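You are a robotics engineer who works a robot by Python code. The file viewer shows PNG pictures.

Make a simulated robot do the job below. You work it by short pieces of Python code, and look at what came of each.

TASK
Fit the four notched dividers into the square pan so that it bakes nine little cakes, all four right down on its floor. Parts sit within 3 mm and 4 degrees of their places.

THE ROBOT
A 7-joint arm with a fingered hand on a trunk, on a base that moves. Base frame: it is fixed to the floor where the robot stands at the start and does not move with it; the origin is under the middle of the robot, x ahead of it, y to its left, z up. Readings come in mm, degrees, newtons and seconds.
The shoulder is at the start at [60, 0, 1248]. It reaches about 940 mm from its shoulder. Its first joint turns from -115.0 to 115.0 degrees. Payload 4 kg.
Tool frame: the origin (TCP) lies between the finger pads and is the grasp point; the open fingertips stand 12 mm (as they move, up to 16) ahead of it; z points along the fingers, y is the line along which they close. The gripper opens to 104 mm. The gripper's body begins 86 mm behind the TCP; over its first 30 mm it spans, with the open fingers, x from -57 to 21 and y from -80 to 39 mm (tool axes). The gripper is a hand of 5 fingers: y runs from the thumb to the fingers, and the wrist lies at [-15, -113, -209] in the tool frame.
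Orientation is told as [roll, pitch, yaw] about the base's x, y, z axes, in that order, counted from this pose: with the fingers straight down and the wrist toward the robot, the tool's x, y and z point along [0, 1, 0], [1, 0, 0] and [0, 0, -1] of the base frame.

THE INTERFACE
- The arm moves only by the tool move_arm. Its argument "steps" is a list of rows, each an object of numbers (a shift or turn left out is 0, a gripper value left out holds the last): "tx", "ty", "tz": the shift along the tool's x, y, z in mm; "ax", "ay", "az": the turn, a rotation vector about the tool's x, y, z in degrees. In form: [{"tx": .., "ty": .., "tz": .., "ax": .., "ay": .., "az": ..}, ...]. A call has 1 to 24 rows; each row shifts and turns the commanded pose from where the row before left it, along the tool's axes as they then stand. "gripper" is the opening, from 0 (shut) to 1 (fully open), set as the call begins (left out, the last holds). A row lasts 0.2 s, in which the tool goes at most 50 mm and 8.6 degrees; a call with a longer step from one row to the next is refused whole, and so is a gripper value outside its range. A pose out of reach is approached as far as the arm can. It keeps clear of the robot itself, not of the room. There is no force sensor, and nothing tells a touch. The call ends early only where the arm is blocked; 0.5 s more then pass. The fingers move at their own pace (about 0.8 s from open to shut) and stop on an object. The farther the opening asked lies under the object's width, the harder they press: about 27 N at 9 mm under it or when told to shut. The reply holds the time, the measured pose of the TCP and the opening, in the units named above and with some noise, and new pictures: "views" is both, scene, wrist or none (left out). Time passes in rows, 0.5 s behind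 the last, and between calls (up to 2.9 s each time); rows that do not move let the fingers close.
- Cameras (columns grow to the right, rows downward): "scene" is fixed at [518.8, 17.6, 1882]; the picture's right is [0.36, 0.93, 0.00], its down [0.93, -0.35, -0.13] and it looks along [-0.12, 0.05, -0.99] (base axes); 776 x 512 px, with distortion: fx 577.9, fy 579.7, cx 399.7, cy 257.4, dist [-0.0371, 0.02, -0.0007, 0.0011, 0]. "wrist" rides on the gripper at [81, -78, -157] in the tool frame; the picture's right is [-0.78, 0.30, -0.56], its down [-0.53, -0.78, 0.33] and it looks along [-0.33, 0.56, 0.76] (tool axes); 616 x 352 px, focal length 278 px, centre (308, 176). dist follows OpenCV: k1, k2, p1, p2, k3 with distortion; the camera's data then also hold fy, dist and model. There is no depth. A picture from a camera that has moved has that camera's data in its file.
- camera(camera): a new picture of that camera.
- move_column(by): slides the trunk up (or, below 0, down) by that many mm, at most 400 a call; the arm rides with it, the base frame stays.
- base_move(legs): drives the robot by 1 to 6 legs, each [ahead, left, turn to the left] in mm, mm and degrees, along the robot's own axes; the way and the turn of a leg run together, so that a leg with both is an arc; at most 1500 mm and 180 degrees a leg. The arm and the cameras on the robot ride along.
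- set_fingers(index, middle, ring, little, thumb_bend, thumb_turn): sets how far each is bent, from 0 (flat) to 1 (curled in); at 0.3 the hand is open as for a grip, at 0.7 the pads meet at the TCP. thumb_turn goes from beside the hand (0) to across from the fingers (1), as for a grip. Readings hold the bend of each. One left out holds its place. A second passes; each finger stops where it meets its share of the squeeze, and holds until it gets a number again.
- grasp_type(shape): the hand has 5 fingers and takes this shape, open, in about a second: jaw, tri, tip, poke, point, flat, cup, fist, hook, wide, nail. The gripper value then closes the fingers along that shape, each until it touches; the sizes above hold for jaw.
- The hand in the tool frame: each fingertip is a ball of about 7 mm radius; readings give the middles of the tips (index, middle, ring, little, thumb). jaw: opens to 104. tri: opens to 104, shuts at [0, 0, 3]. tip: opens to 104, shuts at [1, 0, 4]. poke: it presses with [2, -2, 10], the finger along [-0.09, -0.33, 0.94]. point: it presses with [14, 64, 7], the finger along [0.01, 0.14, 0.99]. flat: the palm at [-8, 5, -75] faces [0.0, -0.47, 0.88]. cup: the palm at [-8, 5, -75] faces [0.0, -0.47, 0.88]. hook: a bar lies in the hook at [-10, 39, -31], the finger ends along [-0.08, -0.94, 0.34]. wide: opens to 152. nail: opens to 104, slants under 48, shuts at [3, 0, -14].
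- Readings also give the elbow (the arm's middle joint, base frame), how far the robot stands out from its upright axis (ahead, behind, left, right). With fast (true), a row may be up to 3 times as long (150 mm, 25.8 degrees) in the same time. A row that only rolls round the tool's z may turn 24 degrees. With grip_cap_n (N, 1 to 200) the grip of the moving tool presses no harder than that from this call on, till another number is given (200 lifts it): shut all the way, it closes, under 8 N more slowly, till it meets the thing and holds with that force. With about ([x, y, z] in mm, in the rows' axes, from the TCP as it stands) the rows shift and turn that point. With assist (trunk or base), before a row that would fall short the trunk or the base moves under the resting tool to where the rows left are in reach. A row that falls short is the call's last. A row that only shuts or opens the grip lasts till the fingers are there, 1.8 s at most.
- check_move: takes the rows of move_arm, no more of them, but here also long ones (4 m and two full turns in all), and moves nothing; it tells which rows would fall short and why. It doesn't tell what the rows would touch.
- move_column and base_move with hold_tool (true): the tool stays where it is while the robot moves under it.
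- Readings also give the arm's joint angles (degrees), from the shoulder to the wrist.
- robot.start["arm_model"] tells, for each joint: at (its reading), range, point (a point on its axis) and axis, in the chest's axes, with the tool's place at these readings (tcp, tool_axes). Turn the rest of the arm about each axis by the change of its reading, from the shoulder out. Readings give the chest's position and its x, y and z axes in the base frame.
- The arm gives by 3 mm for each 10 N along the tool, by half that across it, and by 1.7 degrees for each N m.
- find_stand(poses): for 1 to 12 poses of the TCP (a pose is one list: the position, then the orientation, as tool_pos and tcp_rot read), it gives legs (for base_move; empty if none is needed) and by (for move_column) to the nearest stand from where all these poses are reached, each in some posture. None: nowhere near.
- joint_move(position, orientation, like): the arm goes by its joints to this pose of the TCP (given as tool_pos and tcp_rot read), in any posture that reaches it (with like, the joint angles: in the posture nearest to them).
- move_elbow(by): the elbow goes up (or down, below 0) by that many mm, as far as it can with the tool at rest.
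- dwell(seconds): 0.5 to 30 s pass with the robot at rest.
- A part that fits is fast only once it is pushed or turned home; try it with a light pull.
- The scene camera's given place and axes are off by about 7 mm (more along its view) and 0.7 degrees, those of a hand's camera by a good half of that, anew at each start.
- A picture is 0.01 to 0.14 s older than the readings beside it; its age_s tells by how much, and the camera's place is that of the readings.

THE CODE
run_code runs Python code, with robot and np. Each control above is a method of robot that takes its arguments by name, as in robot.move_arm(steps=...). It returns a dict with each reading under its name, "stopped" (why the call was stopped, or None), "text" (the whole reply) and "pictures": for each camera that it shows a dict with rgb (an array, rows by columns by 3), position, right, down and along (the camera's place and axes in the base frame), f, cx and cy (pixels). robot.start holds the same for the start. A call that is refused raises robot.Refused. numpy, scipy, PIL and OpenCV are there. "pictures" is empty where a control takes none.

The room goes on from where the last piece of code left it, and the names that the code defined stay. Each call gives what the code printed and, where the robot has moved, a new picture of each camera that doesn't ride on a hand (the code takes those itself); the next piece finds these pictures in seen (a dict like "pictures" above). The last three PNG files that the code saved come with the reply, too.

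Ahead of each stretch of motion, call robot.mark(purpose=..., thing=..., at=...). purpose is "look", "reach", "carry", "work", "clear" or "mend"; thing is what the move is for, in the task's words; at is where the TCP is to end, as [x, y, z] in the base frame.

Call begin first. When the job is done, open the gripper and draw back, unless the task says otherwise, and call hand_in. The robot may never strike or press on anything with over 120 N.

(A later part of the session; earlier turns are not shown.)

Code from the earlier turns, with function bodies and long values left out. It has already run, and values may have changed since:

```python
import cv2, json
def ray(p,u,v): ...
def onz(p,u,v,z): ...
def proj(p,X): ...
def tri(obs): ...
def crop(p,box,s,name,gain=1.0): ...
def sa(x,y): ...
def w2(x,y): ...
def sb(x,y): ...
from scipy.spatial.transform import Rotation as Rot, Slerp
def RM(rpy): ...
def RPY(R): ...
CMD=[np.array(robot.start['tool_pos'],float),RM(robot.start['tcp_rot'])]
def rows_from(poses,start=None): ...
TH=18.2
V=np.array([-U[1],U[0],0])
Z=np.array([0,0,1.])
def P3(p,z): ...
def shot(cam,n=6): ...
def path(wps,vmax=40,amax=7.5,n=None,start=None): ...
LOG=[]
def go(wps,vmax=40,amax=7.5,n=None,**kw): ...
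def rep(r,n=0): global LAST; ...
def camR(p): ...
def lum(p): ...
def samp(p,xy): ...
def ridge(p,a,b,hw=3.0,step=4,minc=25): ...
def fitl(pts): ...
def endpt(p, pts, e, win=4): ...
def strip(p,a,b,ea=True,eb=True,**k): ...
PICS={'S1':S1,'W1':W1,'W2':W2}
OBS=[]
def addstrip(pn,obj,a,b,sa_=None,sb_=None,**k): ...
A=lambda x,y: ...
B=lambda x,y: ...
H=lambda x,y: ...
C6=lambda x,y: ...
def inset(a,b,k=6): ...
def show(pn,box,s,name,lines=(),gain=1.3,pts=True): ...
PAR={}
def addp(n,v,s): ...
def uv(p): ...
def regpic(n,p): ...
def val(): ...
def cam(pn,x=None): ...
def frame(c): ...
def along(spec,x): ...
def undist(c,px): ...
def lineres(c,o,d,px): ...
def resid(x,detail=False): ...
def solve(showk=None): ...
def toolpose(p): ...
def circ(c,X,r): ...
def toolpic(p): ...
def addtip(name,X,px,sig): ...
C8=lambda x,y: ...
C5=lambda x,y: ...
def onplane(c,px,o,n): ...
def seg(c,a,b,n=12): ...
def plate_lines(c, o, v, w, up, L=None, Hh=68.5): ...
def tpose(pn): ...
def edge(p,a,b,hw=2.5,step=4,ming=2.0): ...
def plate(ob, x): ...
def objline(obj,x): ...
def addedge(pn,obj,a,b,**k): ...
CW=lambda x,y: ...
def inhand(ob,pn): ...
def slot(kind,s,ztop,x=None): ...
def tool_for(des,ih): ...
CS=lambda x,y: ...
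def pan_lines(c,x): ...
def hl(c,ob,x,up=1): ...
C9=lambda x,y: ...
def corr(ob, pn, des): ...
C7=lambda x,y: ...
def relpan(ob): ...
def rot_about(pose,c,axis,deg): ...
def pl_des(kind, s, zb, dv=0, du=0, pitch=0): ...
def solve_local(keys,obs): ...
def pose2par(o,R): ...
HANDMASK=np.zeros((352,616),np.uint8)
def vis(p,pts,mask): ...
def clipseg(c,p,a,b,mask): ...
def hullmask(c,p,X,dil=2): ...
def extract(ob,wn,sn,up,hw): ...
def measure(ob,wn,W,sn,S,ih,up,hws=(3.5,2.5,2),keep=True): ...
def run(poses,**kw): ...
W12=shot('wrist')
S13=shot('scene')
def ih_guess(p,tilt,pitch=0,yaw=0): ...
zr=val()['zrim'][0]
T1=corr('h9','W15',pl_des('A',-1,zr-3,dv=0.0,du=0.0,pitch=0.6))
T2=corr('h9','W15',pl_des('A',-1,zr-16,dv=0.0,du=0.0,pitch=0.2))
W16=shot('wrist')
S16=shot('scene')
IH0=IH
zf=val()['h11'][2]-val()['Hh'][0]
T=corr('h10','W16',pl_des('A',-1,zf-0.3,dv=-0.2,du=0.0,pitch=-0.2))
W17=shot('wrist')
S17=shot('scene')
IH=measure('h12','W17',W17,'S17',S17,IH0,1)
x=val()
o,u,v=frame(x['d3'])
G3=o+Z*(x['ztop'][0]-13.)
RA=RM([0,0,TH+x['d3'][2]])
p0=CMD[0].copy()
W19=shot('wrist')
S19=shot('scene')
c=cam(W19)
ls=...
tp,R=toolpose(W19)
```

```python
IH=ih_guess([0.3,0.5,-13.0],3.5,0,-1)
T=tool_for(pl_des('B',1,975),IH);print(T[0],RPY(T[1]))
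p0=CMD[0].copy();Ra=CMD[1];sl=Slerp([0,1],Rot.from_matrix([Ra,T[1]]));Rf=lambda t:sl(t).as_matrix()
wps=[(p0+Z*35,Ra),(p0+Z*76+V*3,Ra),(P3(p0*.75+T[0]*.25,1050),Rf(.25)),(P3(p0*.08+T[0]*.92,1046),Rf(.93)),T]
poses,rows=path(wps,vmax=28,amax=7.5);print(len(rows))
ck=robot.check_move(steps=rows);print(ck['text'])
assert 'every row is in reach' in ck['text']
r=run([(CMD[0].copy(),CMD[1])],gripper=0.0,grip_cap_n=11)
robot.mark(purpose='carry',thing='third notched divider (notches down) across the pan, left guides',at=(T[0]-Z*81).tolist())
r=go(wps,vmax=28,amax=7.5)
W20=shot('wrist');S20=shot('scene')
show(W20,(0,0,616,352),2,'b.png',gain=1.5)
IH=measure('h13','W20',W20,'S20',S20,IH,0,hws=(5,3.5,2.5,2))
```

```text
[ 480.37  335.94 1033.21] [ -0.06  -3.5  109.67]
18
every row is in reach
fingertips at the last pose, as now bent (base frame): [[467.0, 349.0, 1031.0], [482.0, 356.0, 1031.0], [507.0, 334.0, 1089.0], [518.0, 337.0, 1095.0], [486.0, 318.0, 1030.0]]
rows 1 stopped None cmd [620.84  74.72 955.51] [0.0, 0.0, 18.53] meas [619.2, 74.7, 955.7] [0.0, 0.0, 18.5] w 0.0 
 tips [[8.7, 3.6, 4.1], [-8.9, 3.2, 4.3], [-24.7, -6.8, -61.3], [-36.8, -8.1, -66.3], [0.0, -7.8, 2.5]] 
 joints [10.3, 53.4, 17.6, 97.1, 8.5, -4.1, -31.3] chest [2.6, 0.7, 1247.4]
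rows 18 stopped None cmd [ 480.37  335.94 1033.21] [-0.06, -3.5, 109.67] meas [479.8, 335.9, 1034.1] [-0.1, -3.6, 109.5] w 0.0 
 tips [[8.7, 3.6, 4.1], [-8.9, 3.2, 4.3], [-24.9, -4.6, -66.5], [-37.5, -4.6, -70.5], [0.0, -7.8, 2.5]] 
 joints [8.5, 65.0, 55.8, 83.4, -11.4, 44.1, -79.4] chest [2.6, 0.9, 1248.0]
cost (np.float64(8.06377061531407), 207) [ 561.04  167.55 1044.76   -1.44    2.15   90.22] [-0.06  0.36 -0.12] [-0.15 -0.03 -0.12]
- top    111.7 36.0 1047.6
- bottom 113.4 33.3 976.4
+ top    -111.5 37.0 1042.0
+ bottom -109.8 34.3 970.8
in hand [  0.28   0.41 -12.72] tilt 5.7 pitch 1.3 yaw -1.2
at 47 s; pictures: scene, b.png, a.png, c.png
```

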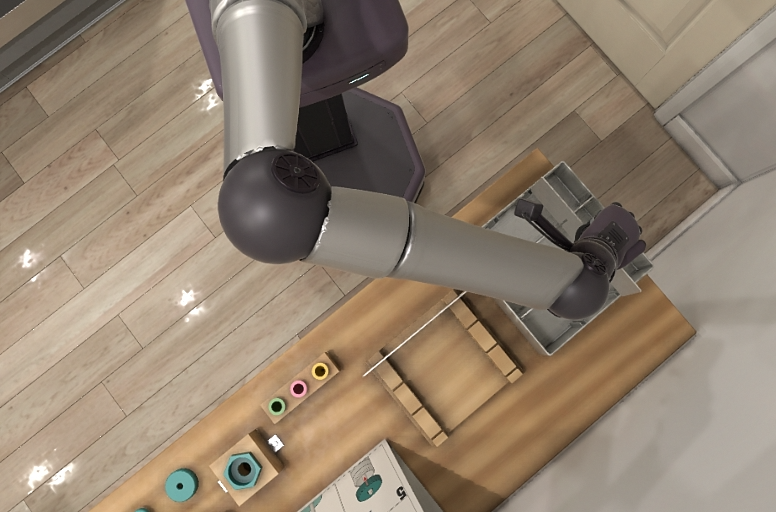

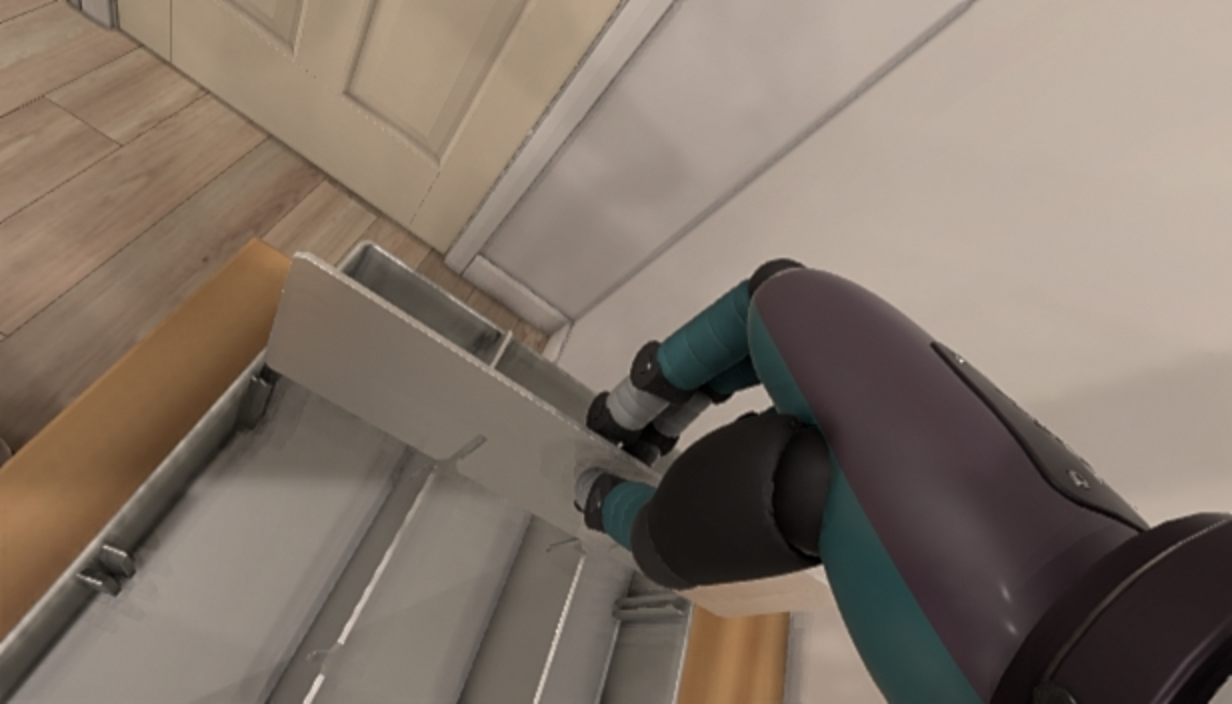

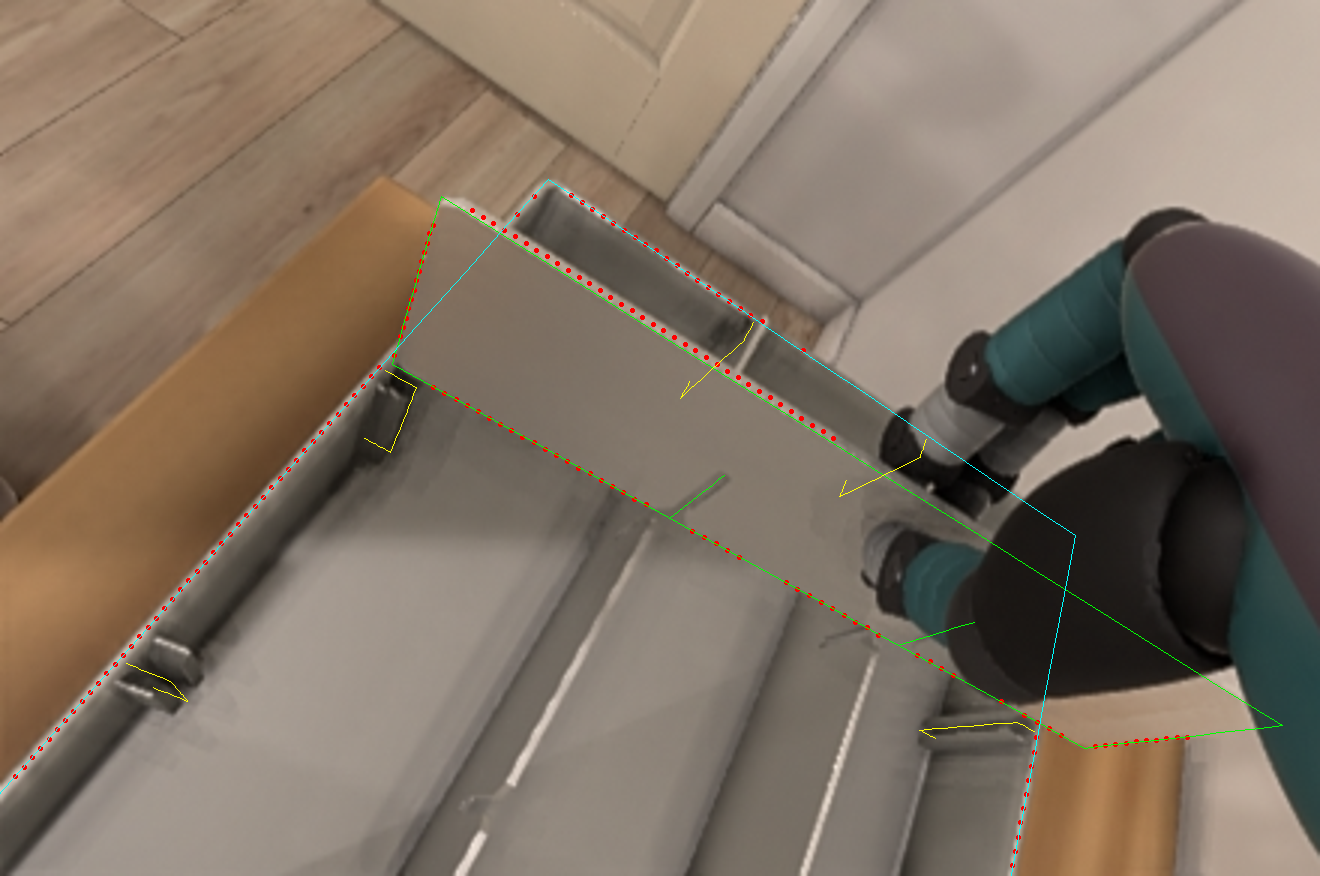

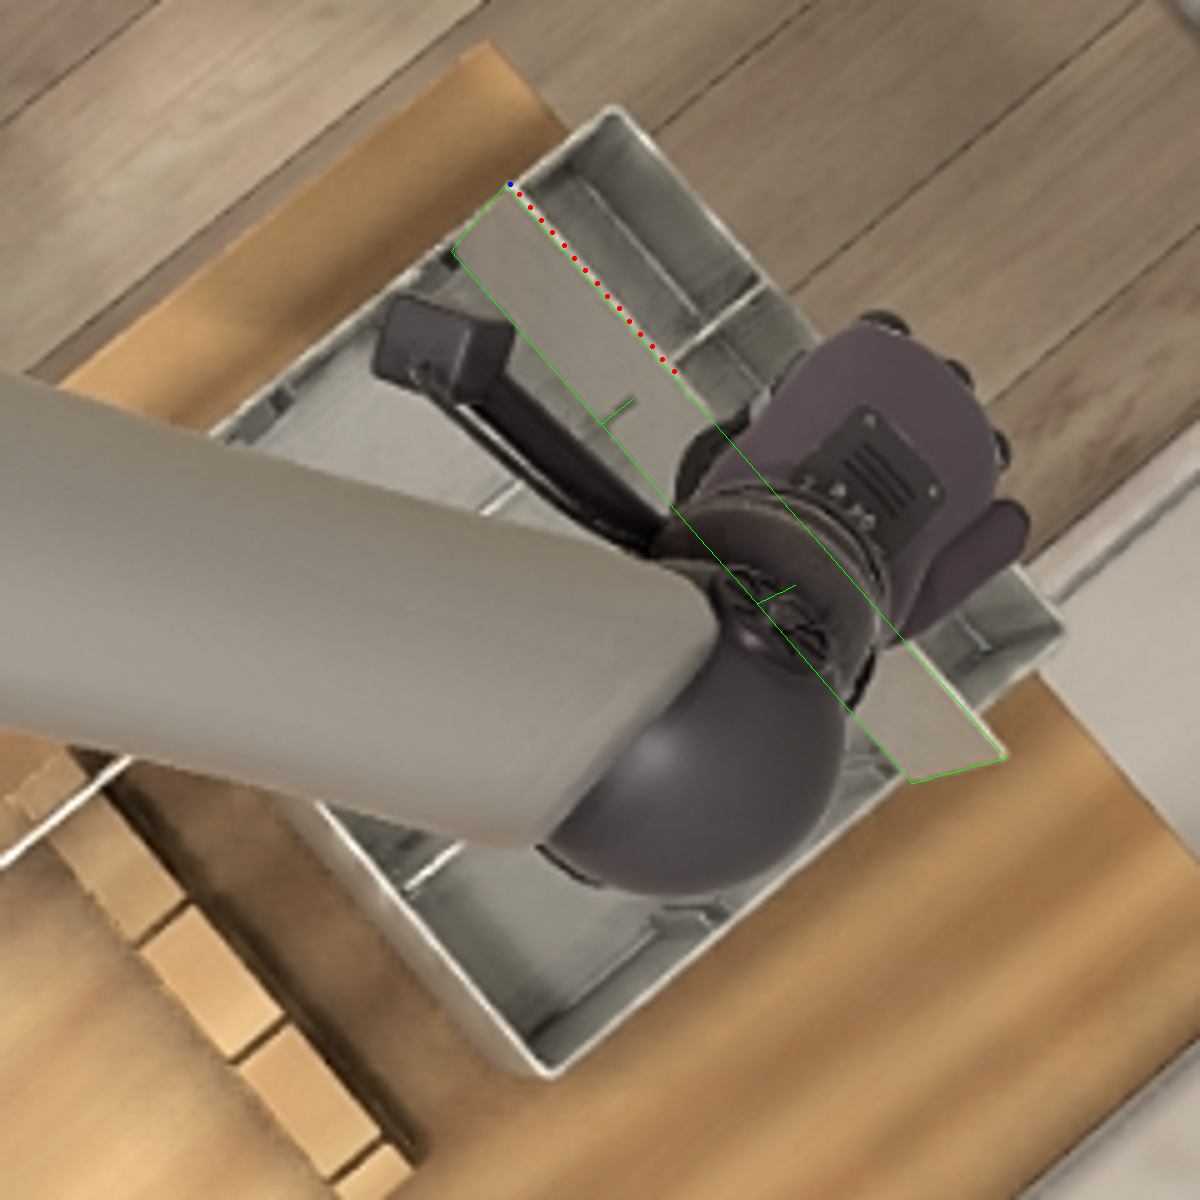

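```python
x=val();addp('g1',x['h11'],np.array([3,3,3,.1,1,1]));addp('g2',x['h12'],np.array([3,3,3,.1,1,1]))
PAR['g1'][1][3:5]=0;PAR['g2'][1][3:5]=0
regpic('S19',S19)
def seated(pn,ob,mask,hw=2.5,ends=True,up=1):
    x=val();o,u,v,w=plate(ob,x);Lh=x['Lf'][0]/2;no=x['no'][0];ch=x['ch'][0];p=PICS[pn];c=cam(pn,x);obs=[]
    for (a,b),(sa_,sb_) in zip([(-Lh+9,-no-ch),(-no+ch,no-ch),(no+ch,Lh-9)],[(None,'-o'),('-i','+i'),('+o',None)]):
        for r in clipseg(c,p,o+(a+2)*v,o+(b-2)*v,mask):
            q=ridge(p,*r,hw=hw,minc=15,step=3)
            if len(q)<4: continue
            obs.append((pn,'line',ob,None,q))
            for s,nm in((a,sa_),(b,sb_)):
                if not(nm and ends): continue
                e=proj(c,o+s*v)[0]
                if np.linalg.norm(q-e,axis=1).min()<6 and len(vis(p,e,cv2.dilate(mask,np.ones((7,7),np.uint8)))): obs.append((pn,'end',ob,nm,endpt(p,q,e)[None]))
    return obs
def heldmask(pn,ob):
    x=val();o,u,v,w=plate(ob,x);return HANDMASK|hullmask(cam(pn),PICS[pn],[o+s*x['Lf'][0]/2*v-h*x['Hh'][0]*w for s in(-1,1) for h in(0,1)],3)
m0=np.zeros((512,776),np.uint8)
OBS+=seated('S19','g1',m0)+seated('S19','g2',m0)+seated('W20','g1',heldmask('W20','h13'))+seated('W20','g2',heldmask('W20','h13'))
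for pn,ob in(('W14','h8'),('W15','h9'),('W16','h10'),('W17','h12')): OBS+=seated(pn,'g1',heldmask(pn,ob))
C5=lambda x,y:(440+x/5-.5,140+y/5-.5)
addstrip('S20','h13',C5(915,648),C5(1006,757),None,'-e',minc=10);addedge('S20','h13:-n',C5(925,780),C5(992,762),hw=1.5)
from scipy.sparse import lil_matrix
solve(['sc_t','sc_r','wr_t','wr_r','ztop','pan','zrim','Wr','Lf','Hh','no','ch','h13','g1','g2','W20_t','W20_r'])
relpan('h13');relpan('g1');relpan('g2')
x=val();c=cam('W20');show('W20',(20,160,360,352),4,'a.png',hl(c,'h13',x,0)+pan_lines(c,x),gain=1.6)
show('S19',(440,140,680,380),5,'c.png',pan_lines(cam('S19'),x),gain=1.2)
```

```text
sc_t [ 2.02 -3.55 -8.07] +- [1.71 1.8  2.62]
sc_r [-0.2  -0.29 -0.28] +- [0.11 0.11 0.06]
wr_t [ 0.91 -2.81  1.98] +- [0.4  0.35 0.61]
wr_r [ 0.19  0.07 -0.19] +- [0.05 0.06 0.05]
ztop [968.73] +- [0.69]
no [37.64] +- [0.09]
ch [4.34] +- [0.21]
pan [560.74 131.38   0.46] +- [0.33 0.31 0.06]
zrim [953.13] +- [0.63]
Wr [227.97] +- [0.24]
Hh [71.23] +- [0.32]
Lf [223.31] +- [0.34]
W20_t [ 0.05  0.15 -0.11] +- [0.32 0.35 0.3 ]
W20_r [-0.06 -0.03 -0.03] +- [0.07 0.06 0.05]
h13 [ 560.71  167.46 1045.28   -1.29    2.02   90.19] +- [0.4  0.33 0.69 0.19 0.15 0.11]
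g1 [598.92 131.69 965.39   0.04   0.     0.22] +- [0.35 0.33 0.63 0.09 1.   0.1 ]
g2 [523.37 130.62 964.56  -0.01   0.     0.12] +- [0.35 0.39 1.09 0.1  1.   0.11]
cost 229.75108741055982 3969
- top    111.9 35.6 1047.8
- bottom 113.5 33.0 976.6
+ top    -111.4 36.6 1042.8
+ bottom -109.8 34.1 971.6
- top    37.7 -111.7 965.3
- bottom 37.7 -111.6 894.1
+ top    38.6 111.7 965.5
+ bottom 38.6 111.7 894.2
- top    -38.0 -112.1 964.6
- bottom -38.0 -112.1 893.3
+ top    -36.7 111.2 964.5
+ bottom -36.7 111.2 893.3
at 47 s; pictures: a.png, c.png
```

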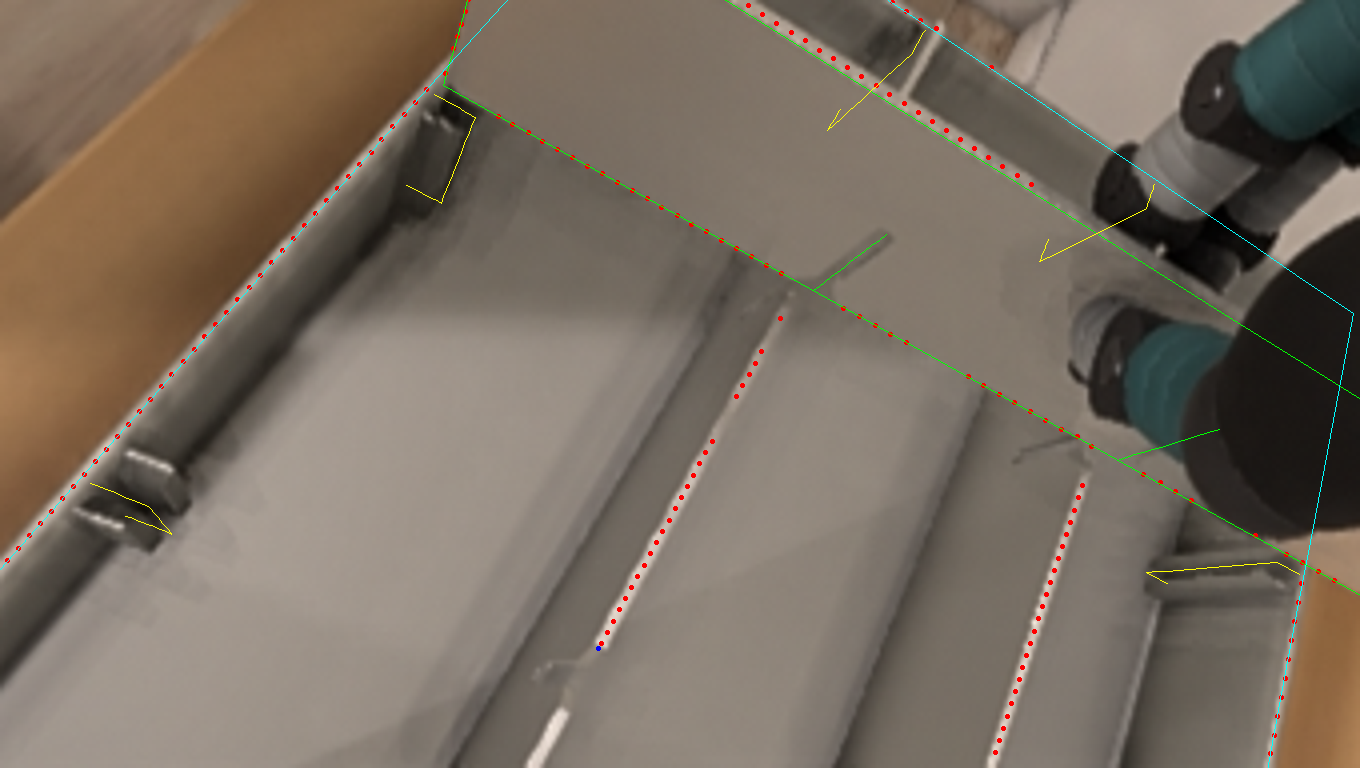

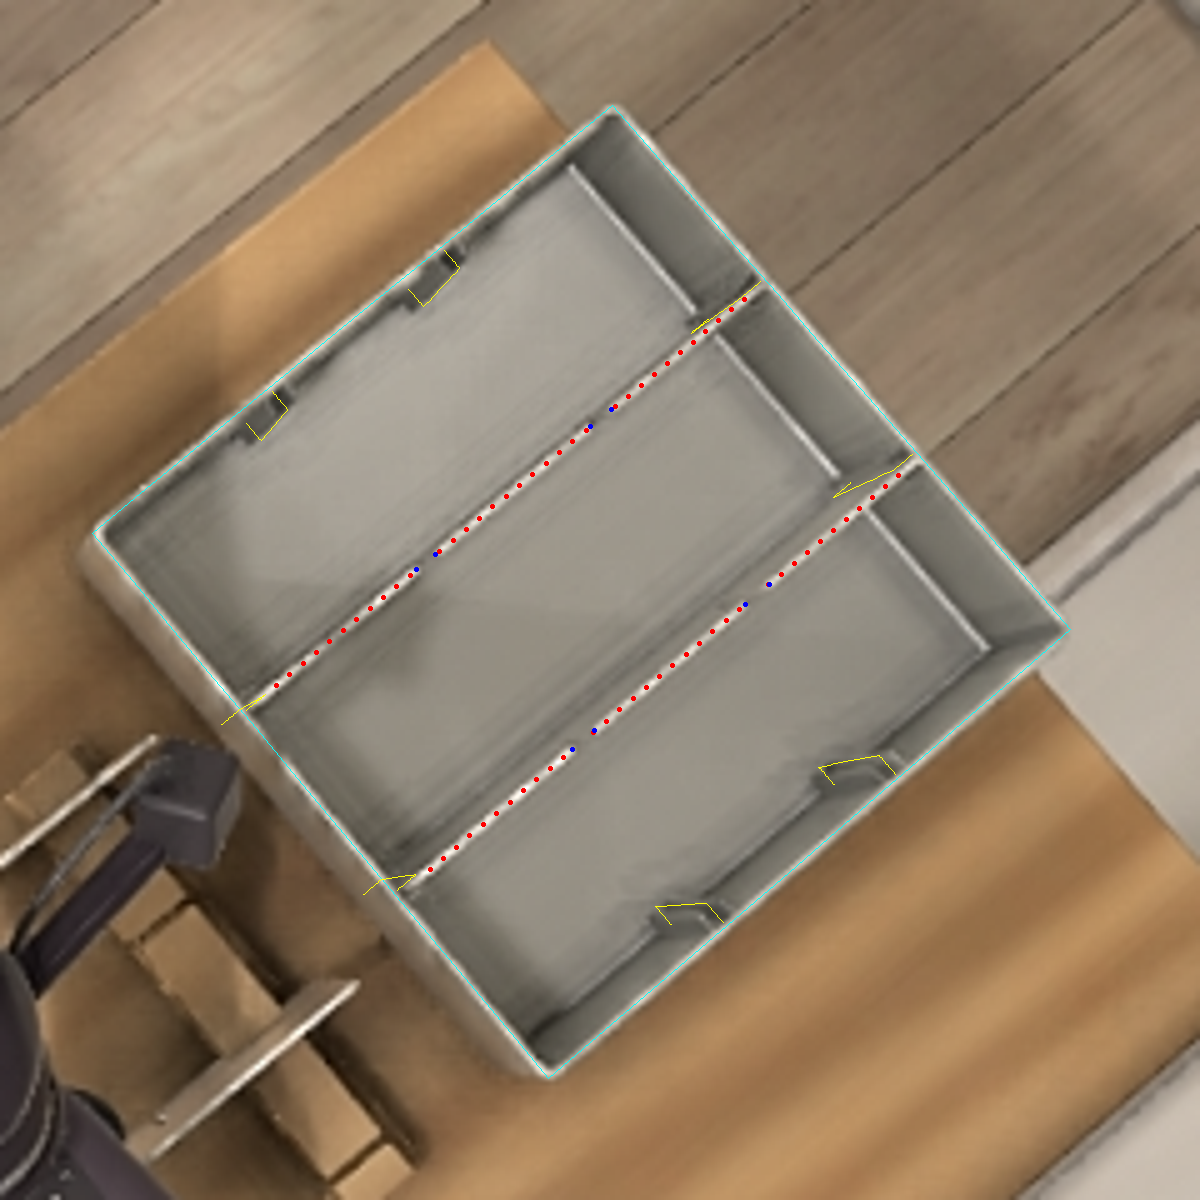

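```python
zr=val()['zrim'][0]
T1=corr('h13','W20',pl_des('B',1,970,dv=-0.2,du=0.0,pitch=0.2))
T2=corr('h13','W20',pl_des('B',1,zr+4,dv=-0.2,du=0.0,pitch=0.4));print(T1[0]-CMD[0],RPY(T1[1]))
r=go([T1,T2],vmax=5,amax=1.5)
W21=shot('wrist');S21=shot('scene')
IH=measure('h14','W21',W21,'S21',S21,inhand('h13','W20'),0)
def refine(ob,wn,extra=()):
    ex=[]
    for g in extra: ex+=seated(wn,g,heldmask(wn,ob),ends=False,hw=2)
    obs=[o for o in OBS if o[0]==wn or o[2].split(':')[0]==ob]+ex
    solve_local([ob,wn+'_t',wn+'_r'],obs);print(val()[ob]);relpan(ob);return inhand(ob,wn)
IH=refine('h14','W21',('g1','g2'))
```

```text
[-0.76  1.85 -3.99] [  1.39  -5.55 109.84]
rows 5 stopped None cmd [ 479.81  337.85 1016.35] [1.59, -5.56, 109.82] meas [479.7, 338.7, 1018.0] [1.4, -5.2, 109.9] w 0.0 
 tips [[8.7, 3.6, 4.1], [-8.9, 3.2, 4.3], [-24.9, -4.6, -66.5], [-37.5, -4.6, -70.5], [0.0, -7.8, 2.5]] 
 joints [8.3, 68.3, 55.8, 81.5, -11.1, 45.2, -81.0] chest [2.8, 1.0, 1248.0]
cost (np.float64(17.231300641871226), 216) [ 561.85  169.13 1029.15    0.53    0.38   90.77] [ 1.   -1.59 -0.53] [ 0.03  0.05 -0.26]
- top    113.1 38.3 1028.1
- bottom 112.4 37.9 956.9
+ top    -110.2 37.1 1030.2
+ bottom -110.9 36.6 959.0
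in hand [  0.08  -0.22 -13.31] tilt 5.6 pitch 1.0 yaw -1.1
[ 562.05  168.91 1029.29    0.58    0.4    90.7 ]
- top    113.3 38.0 1028.2
- bottom 112.5 37.5 956.9
+ top    -110.0 37.0 1030.4
+ bottom -110.8 36.5 959.2
at 49 s; pictures: scene, a.png, c.png
```

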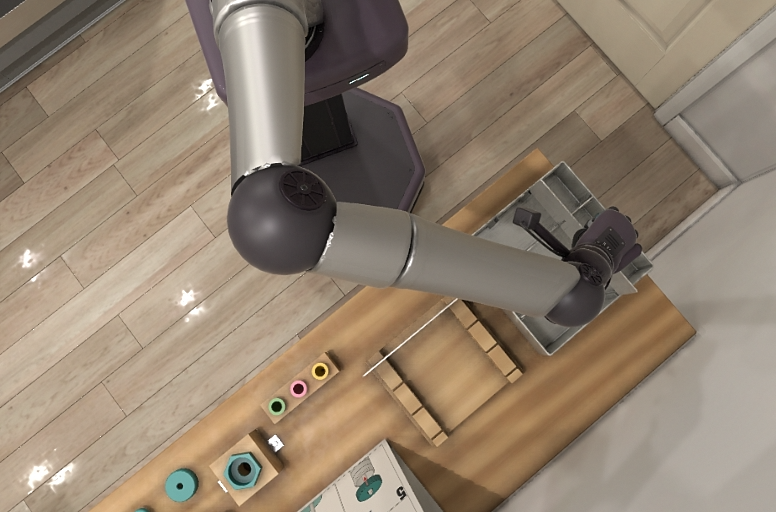

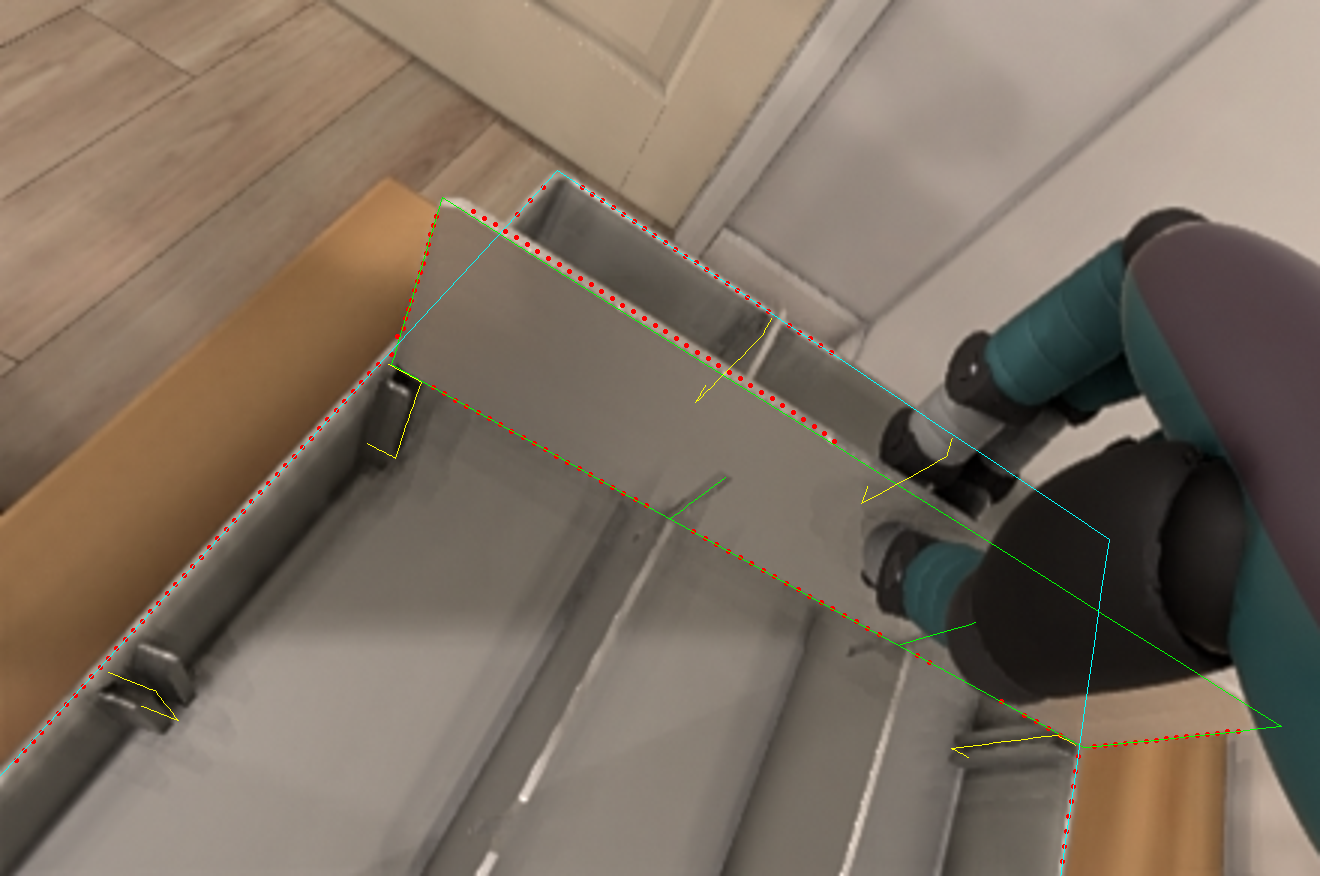

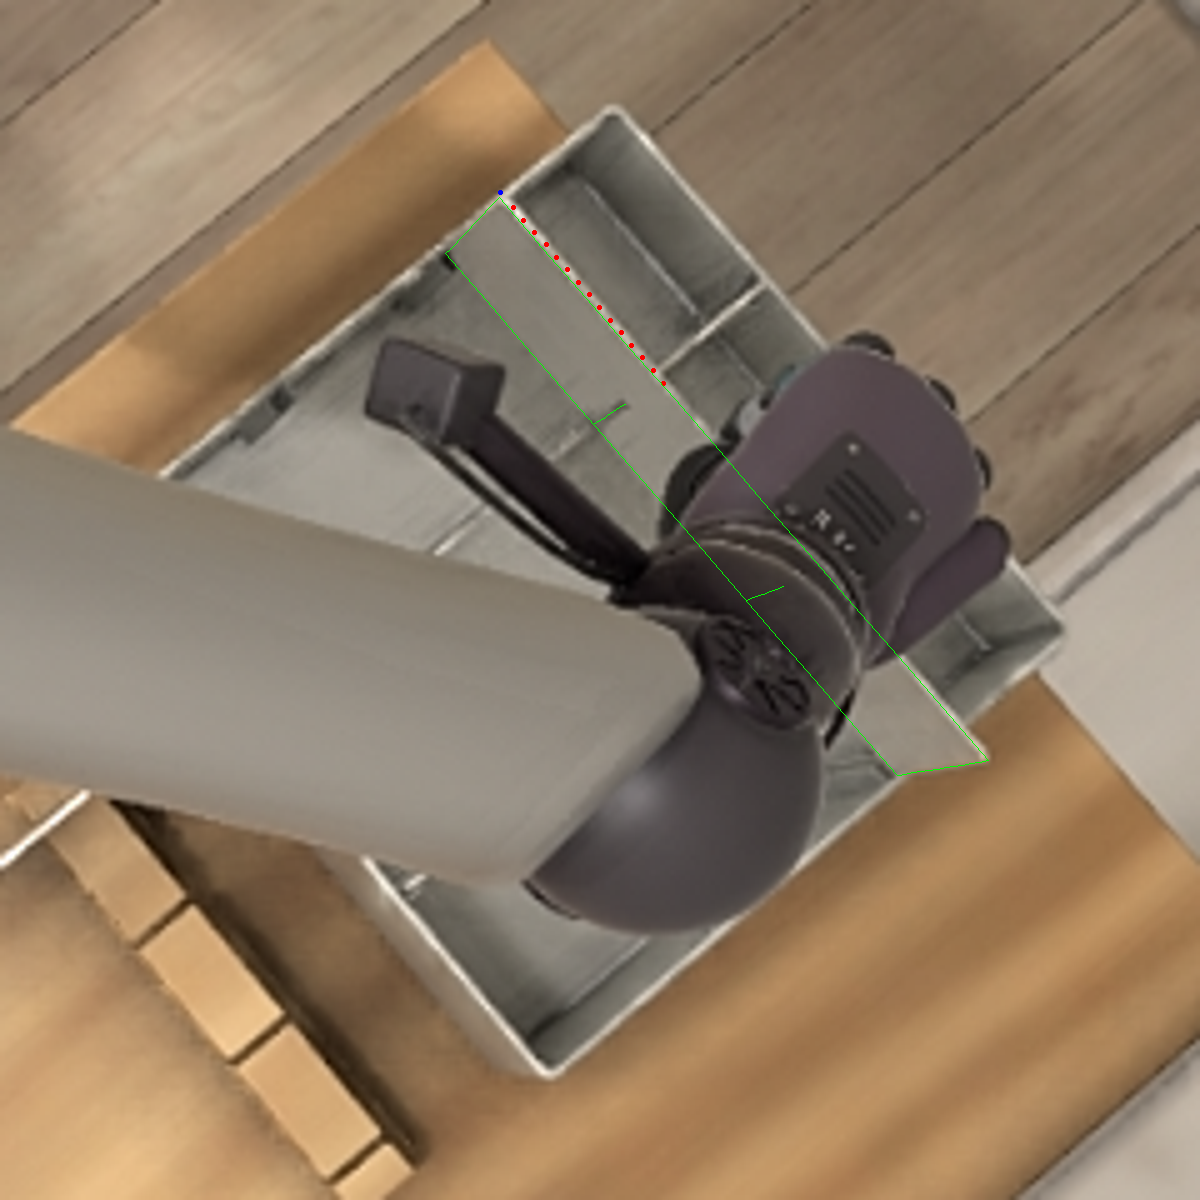

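```python
T1=corr('h14','W21',pl_des('B',1,zr+1,dv=0.0,du=0.0,pitch=0.5))
T2=corr('h14','W21',pl_des('B',1,zr-16,dv=-0.1,du=0.0,pitch=0.2));print(T1[0]-CMD[0])
r=go([T1,T2],vmax=4.5)
W22=shot('wrist');S22=shot('scene')
IH=measure('h15','W22',W22,'S22',S22,IH,0)
IH=refine('h15','W22',('g1','g2'))
show(W22,(60,110,400,352),4,'b.png',gain=1.8)
```

```text
[-0.98 -0.09 -3.91]
rows 6 stopped None cmd [478.64 337.69 995.43] [1.2, -5.95, 109.62] meas [481.8, 338.5, 997.4] [1.3, -5.9, 109.6] w 0.0 
 tips [[8.7, 3.6, 4.1], [-8.9, 3.2, 4.3], [-24.9, -4.6, -66.5], [-37.5, -4.6, -70.5], [-0.5, -8.0, 2.2]] 
 joints [8.3, 70.5, 55.1, 81.5, -11.6, 43.3, -82.2] chest [3.3, 1.0, 1248.8]
cost (np.float64(20.743307562365622), 209) [ 565.93  169.17 1010.04    6.77   -0.38   91.1 ] [-0.14  0.34 -1.2 ] [-0.   -0.39 -0.04]
- top    116.4 39.0 996.9
- bottom 108.0 39.4 926.1
+ top    -105.4 36.5 1023.2
+ bottom -113.8 36.9 952.5
in hand [ -2.96  -0.2  -13.43] tilt 5.3 pitch -5.3 yaw -1.1
[ 565.64  169.23 1009.88    6.57   -0.5    91.04]
- top    116.1 38.9 997.1
- bottom 108.0 39.5 926.3
+ top    -105.7 36.7 1022.7
+ bottom -113.9 37.2 951.9
at 50 s; pictures: scene, a.png, c.png, b.png
```

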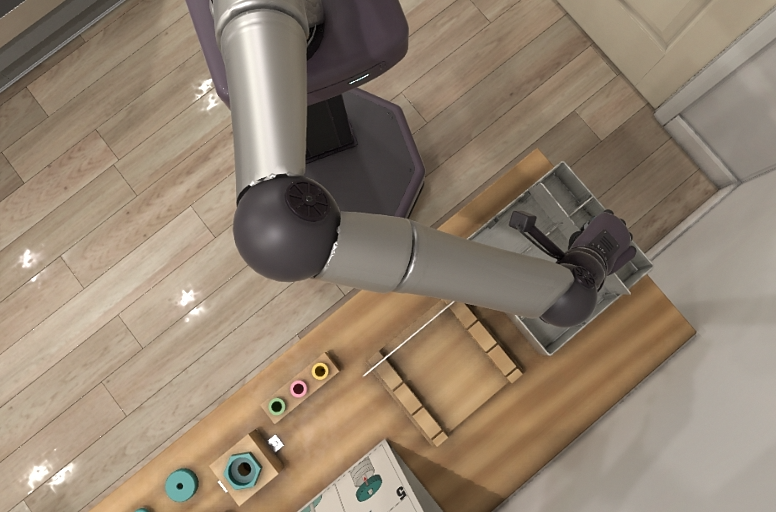

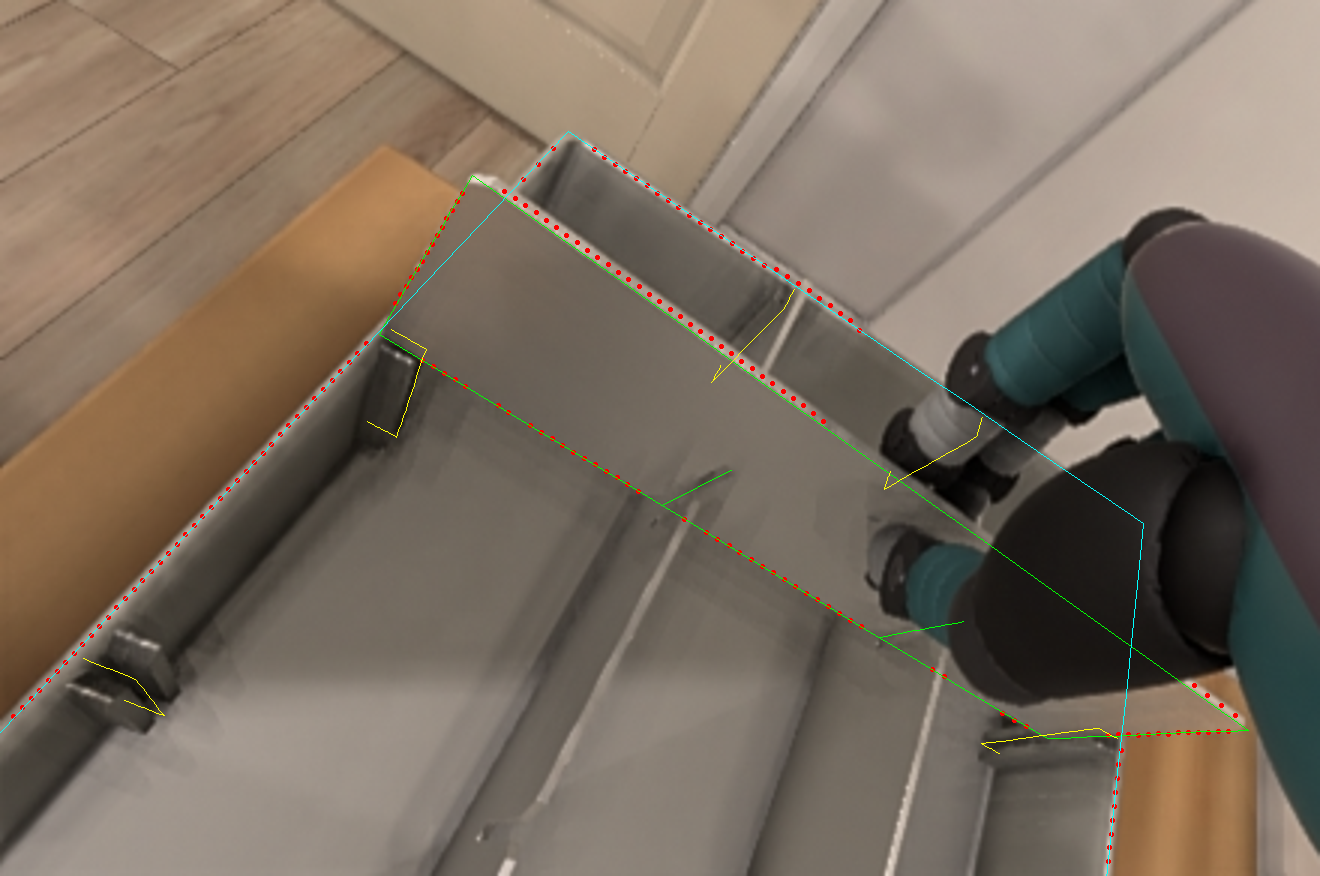

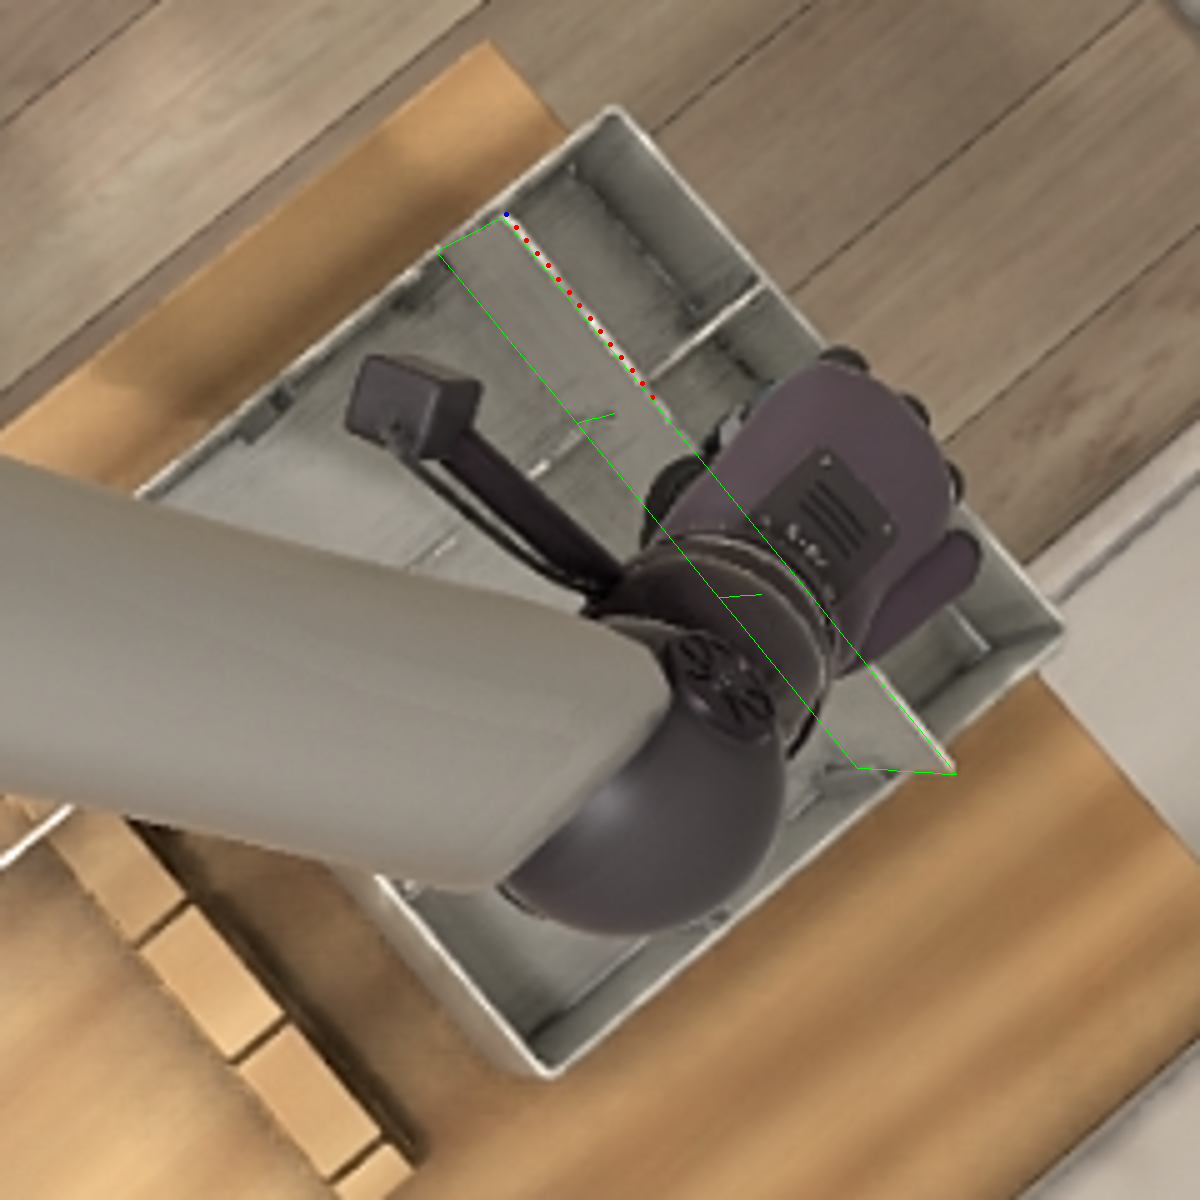

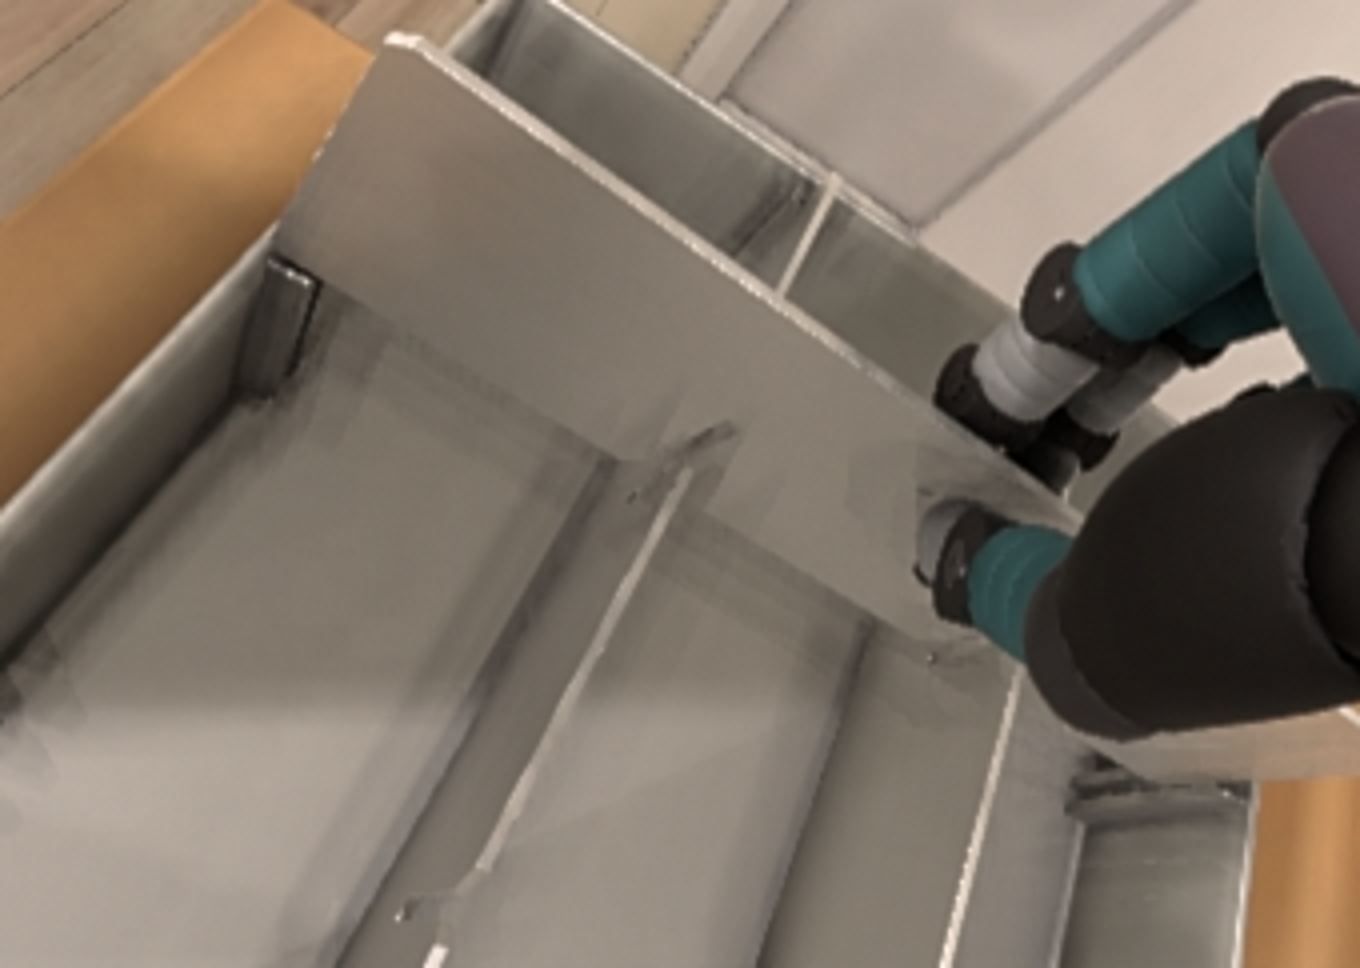

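```python
tp21,R21=tpose('W21');c21=LOG[-2][0];print('offset',tp21-c21,tpose('W20')[0]-LOG[-3][0],tpose('W22')[0]-CMD[0])
off=(tp21-c21)*.5+(tpose('W20')[0]-LOG[-3][0])*.5
ih=(IH[0]+np.array([0.8,0,0]),IH[1])
des=pl_des('B',1,zr-3,dv=-1.0,du=0.0,pitch=2.6)
T=tool_for(des,ih);T=(T[0]-off,T[1]);print(T[0]-CMD[0],RPY(T[1]),RPY(CMD[1]))
robot.mark(purpose='mend',thing='third notched divider: near corner caught on the rim',at=T[0].tolist())
r=go([T],vmax=4,amax=1.5)
W23=shot('wrist');S23=shot('scene')
IH=measure('h16','W23',W23,'S23',S23,IH,0,hws=(5,3.5,2.5,2))
IH=refine('h16','W23',('g1','g2'))
show(W23,(60,110,400,352),4,'b.png',gain=1.8)
```

```text
offset [ 0.71 -0.62 -0.21] [ 0.14 -0.72 -0.99] [2.27 0.09 1.2 ]
[ 2.66  0.78 13.04] [ -2.75  -5.23 109.57] [  1.2   -5.95 109.62]
rows 5 stopped None cmd [ 481.3   338.48 1008.47] [-2.75, -5.23, 109.57] meas [479.8, 337.1, 1008.4] [-2.6, -5.3, 109.8] w 0.0 
 tips [[8.7, 3.6, 4.1], [-8.9, 3.2, 4.3], [-24.9, -4.6, -66.5], [-37.5, -4.6, -70.5], [-0.5, -8.0, 2.2]] 
 joints [9.6, 68.1, 55.9, 85.0, -12.3, 39.4, -82.7] chest [2.1, 1.0, 1247.5]
cost (np.float64(27.66977922435401), 214) [ 562.69  169.06 1021.31    0.25    0.3    90.88] [0.42 0.62 0.11] [ 0.05  0.03 -0.06]
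- top    113.9 38.5 1020.8
- bottom 113.6 38.1 949.6
+ top    -109.4 36.8 1021.8
+ bottom -109.7 36.4 950.6
in hand [ -1.29  -0.16 -13.31] tilt 5.7 pitch -2.8 yaw -0.8
[ 562.58  169.09 1021.3     0.25    0.29   90.93]
- top    113.8 38.6 1020.8
- bottom 113.5 38.3 949.6
+ top    -109.5 36.8 1021.8
+ bottom -109.8 36.4 950.6
at 52 s; pictures: scene, a.png, c.png, b.png
```

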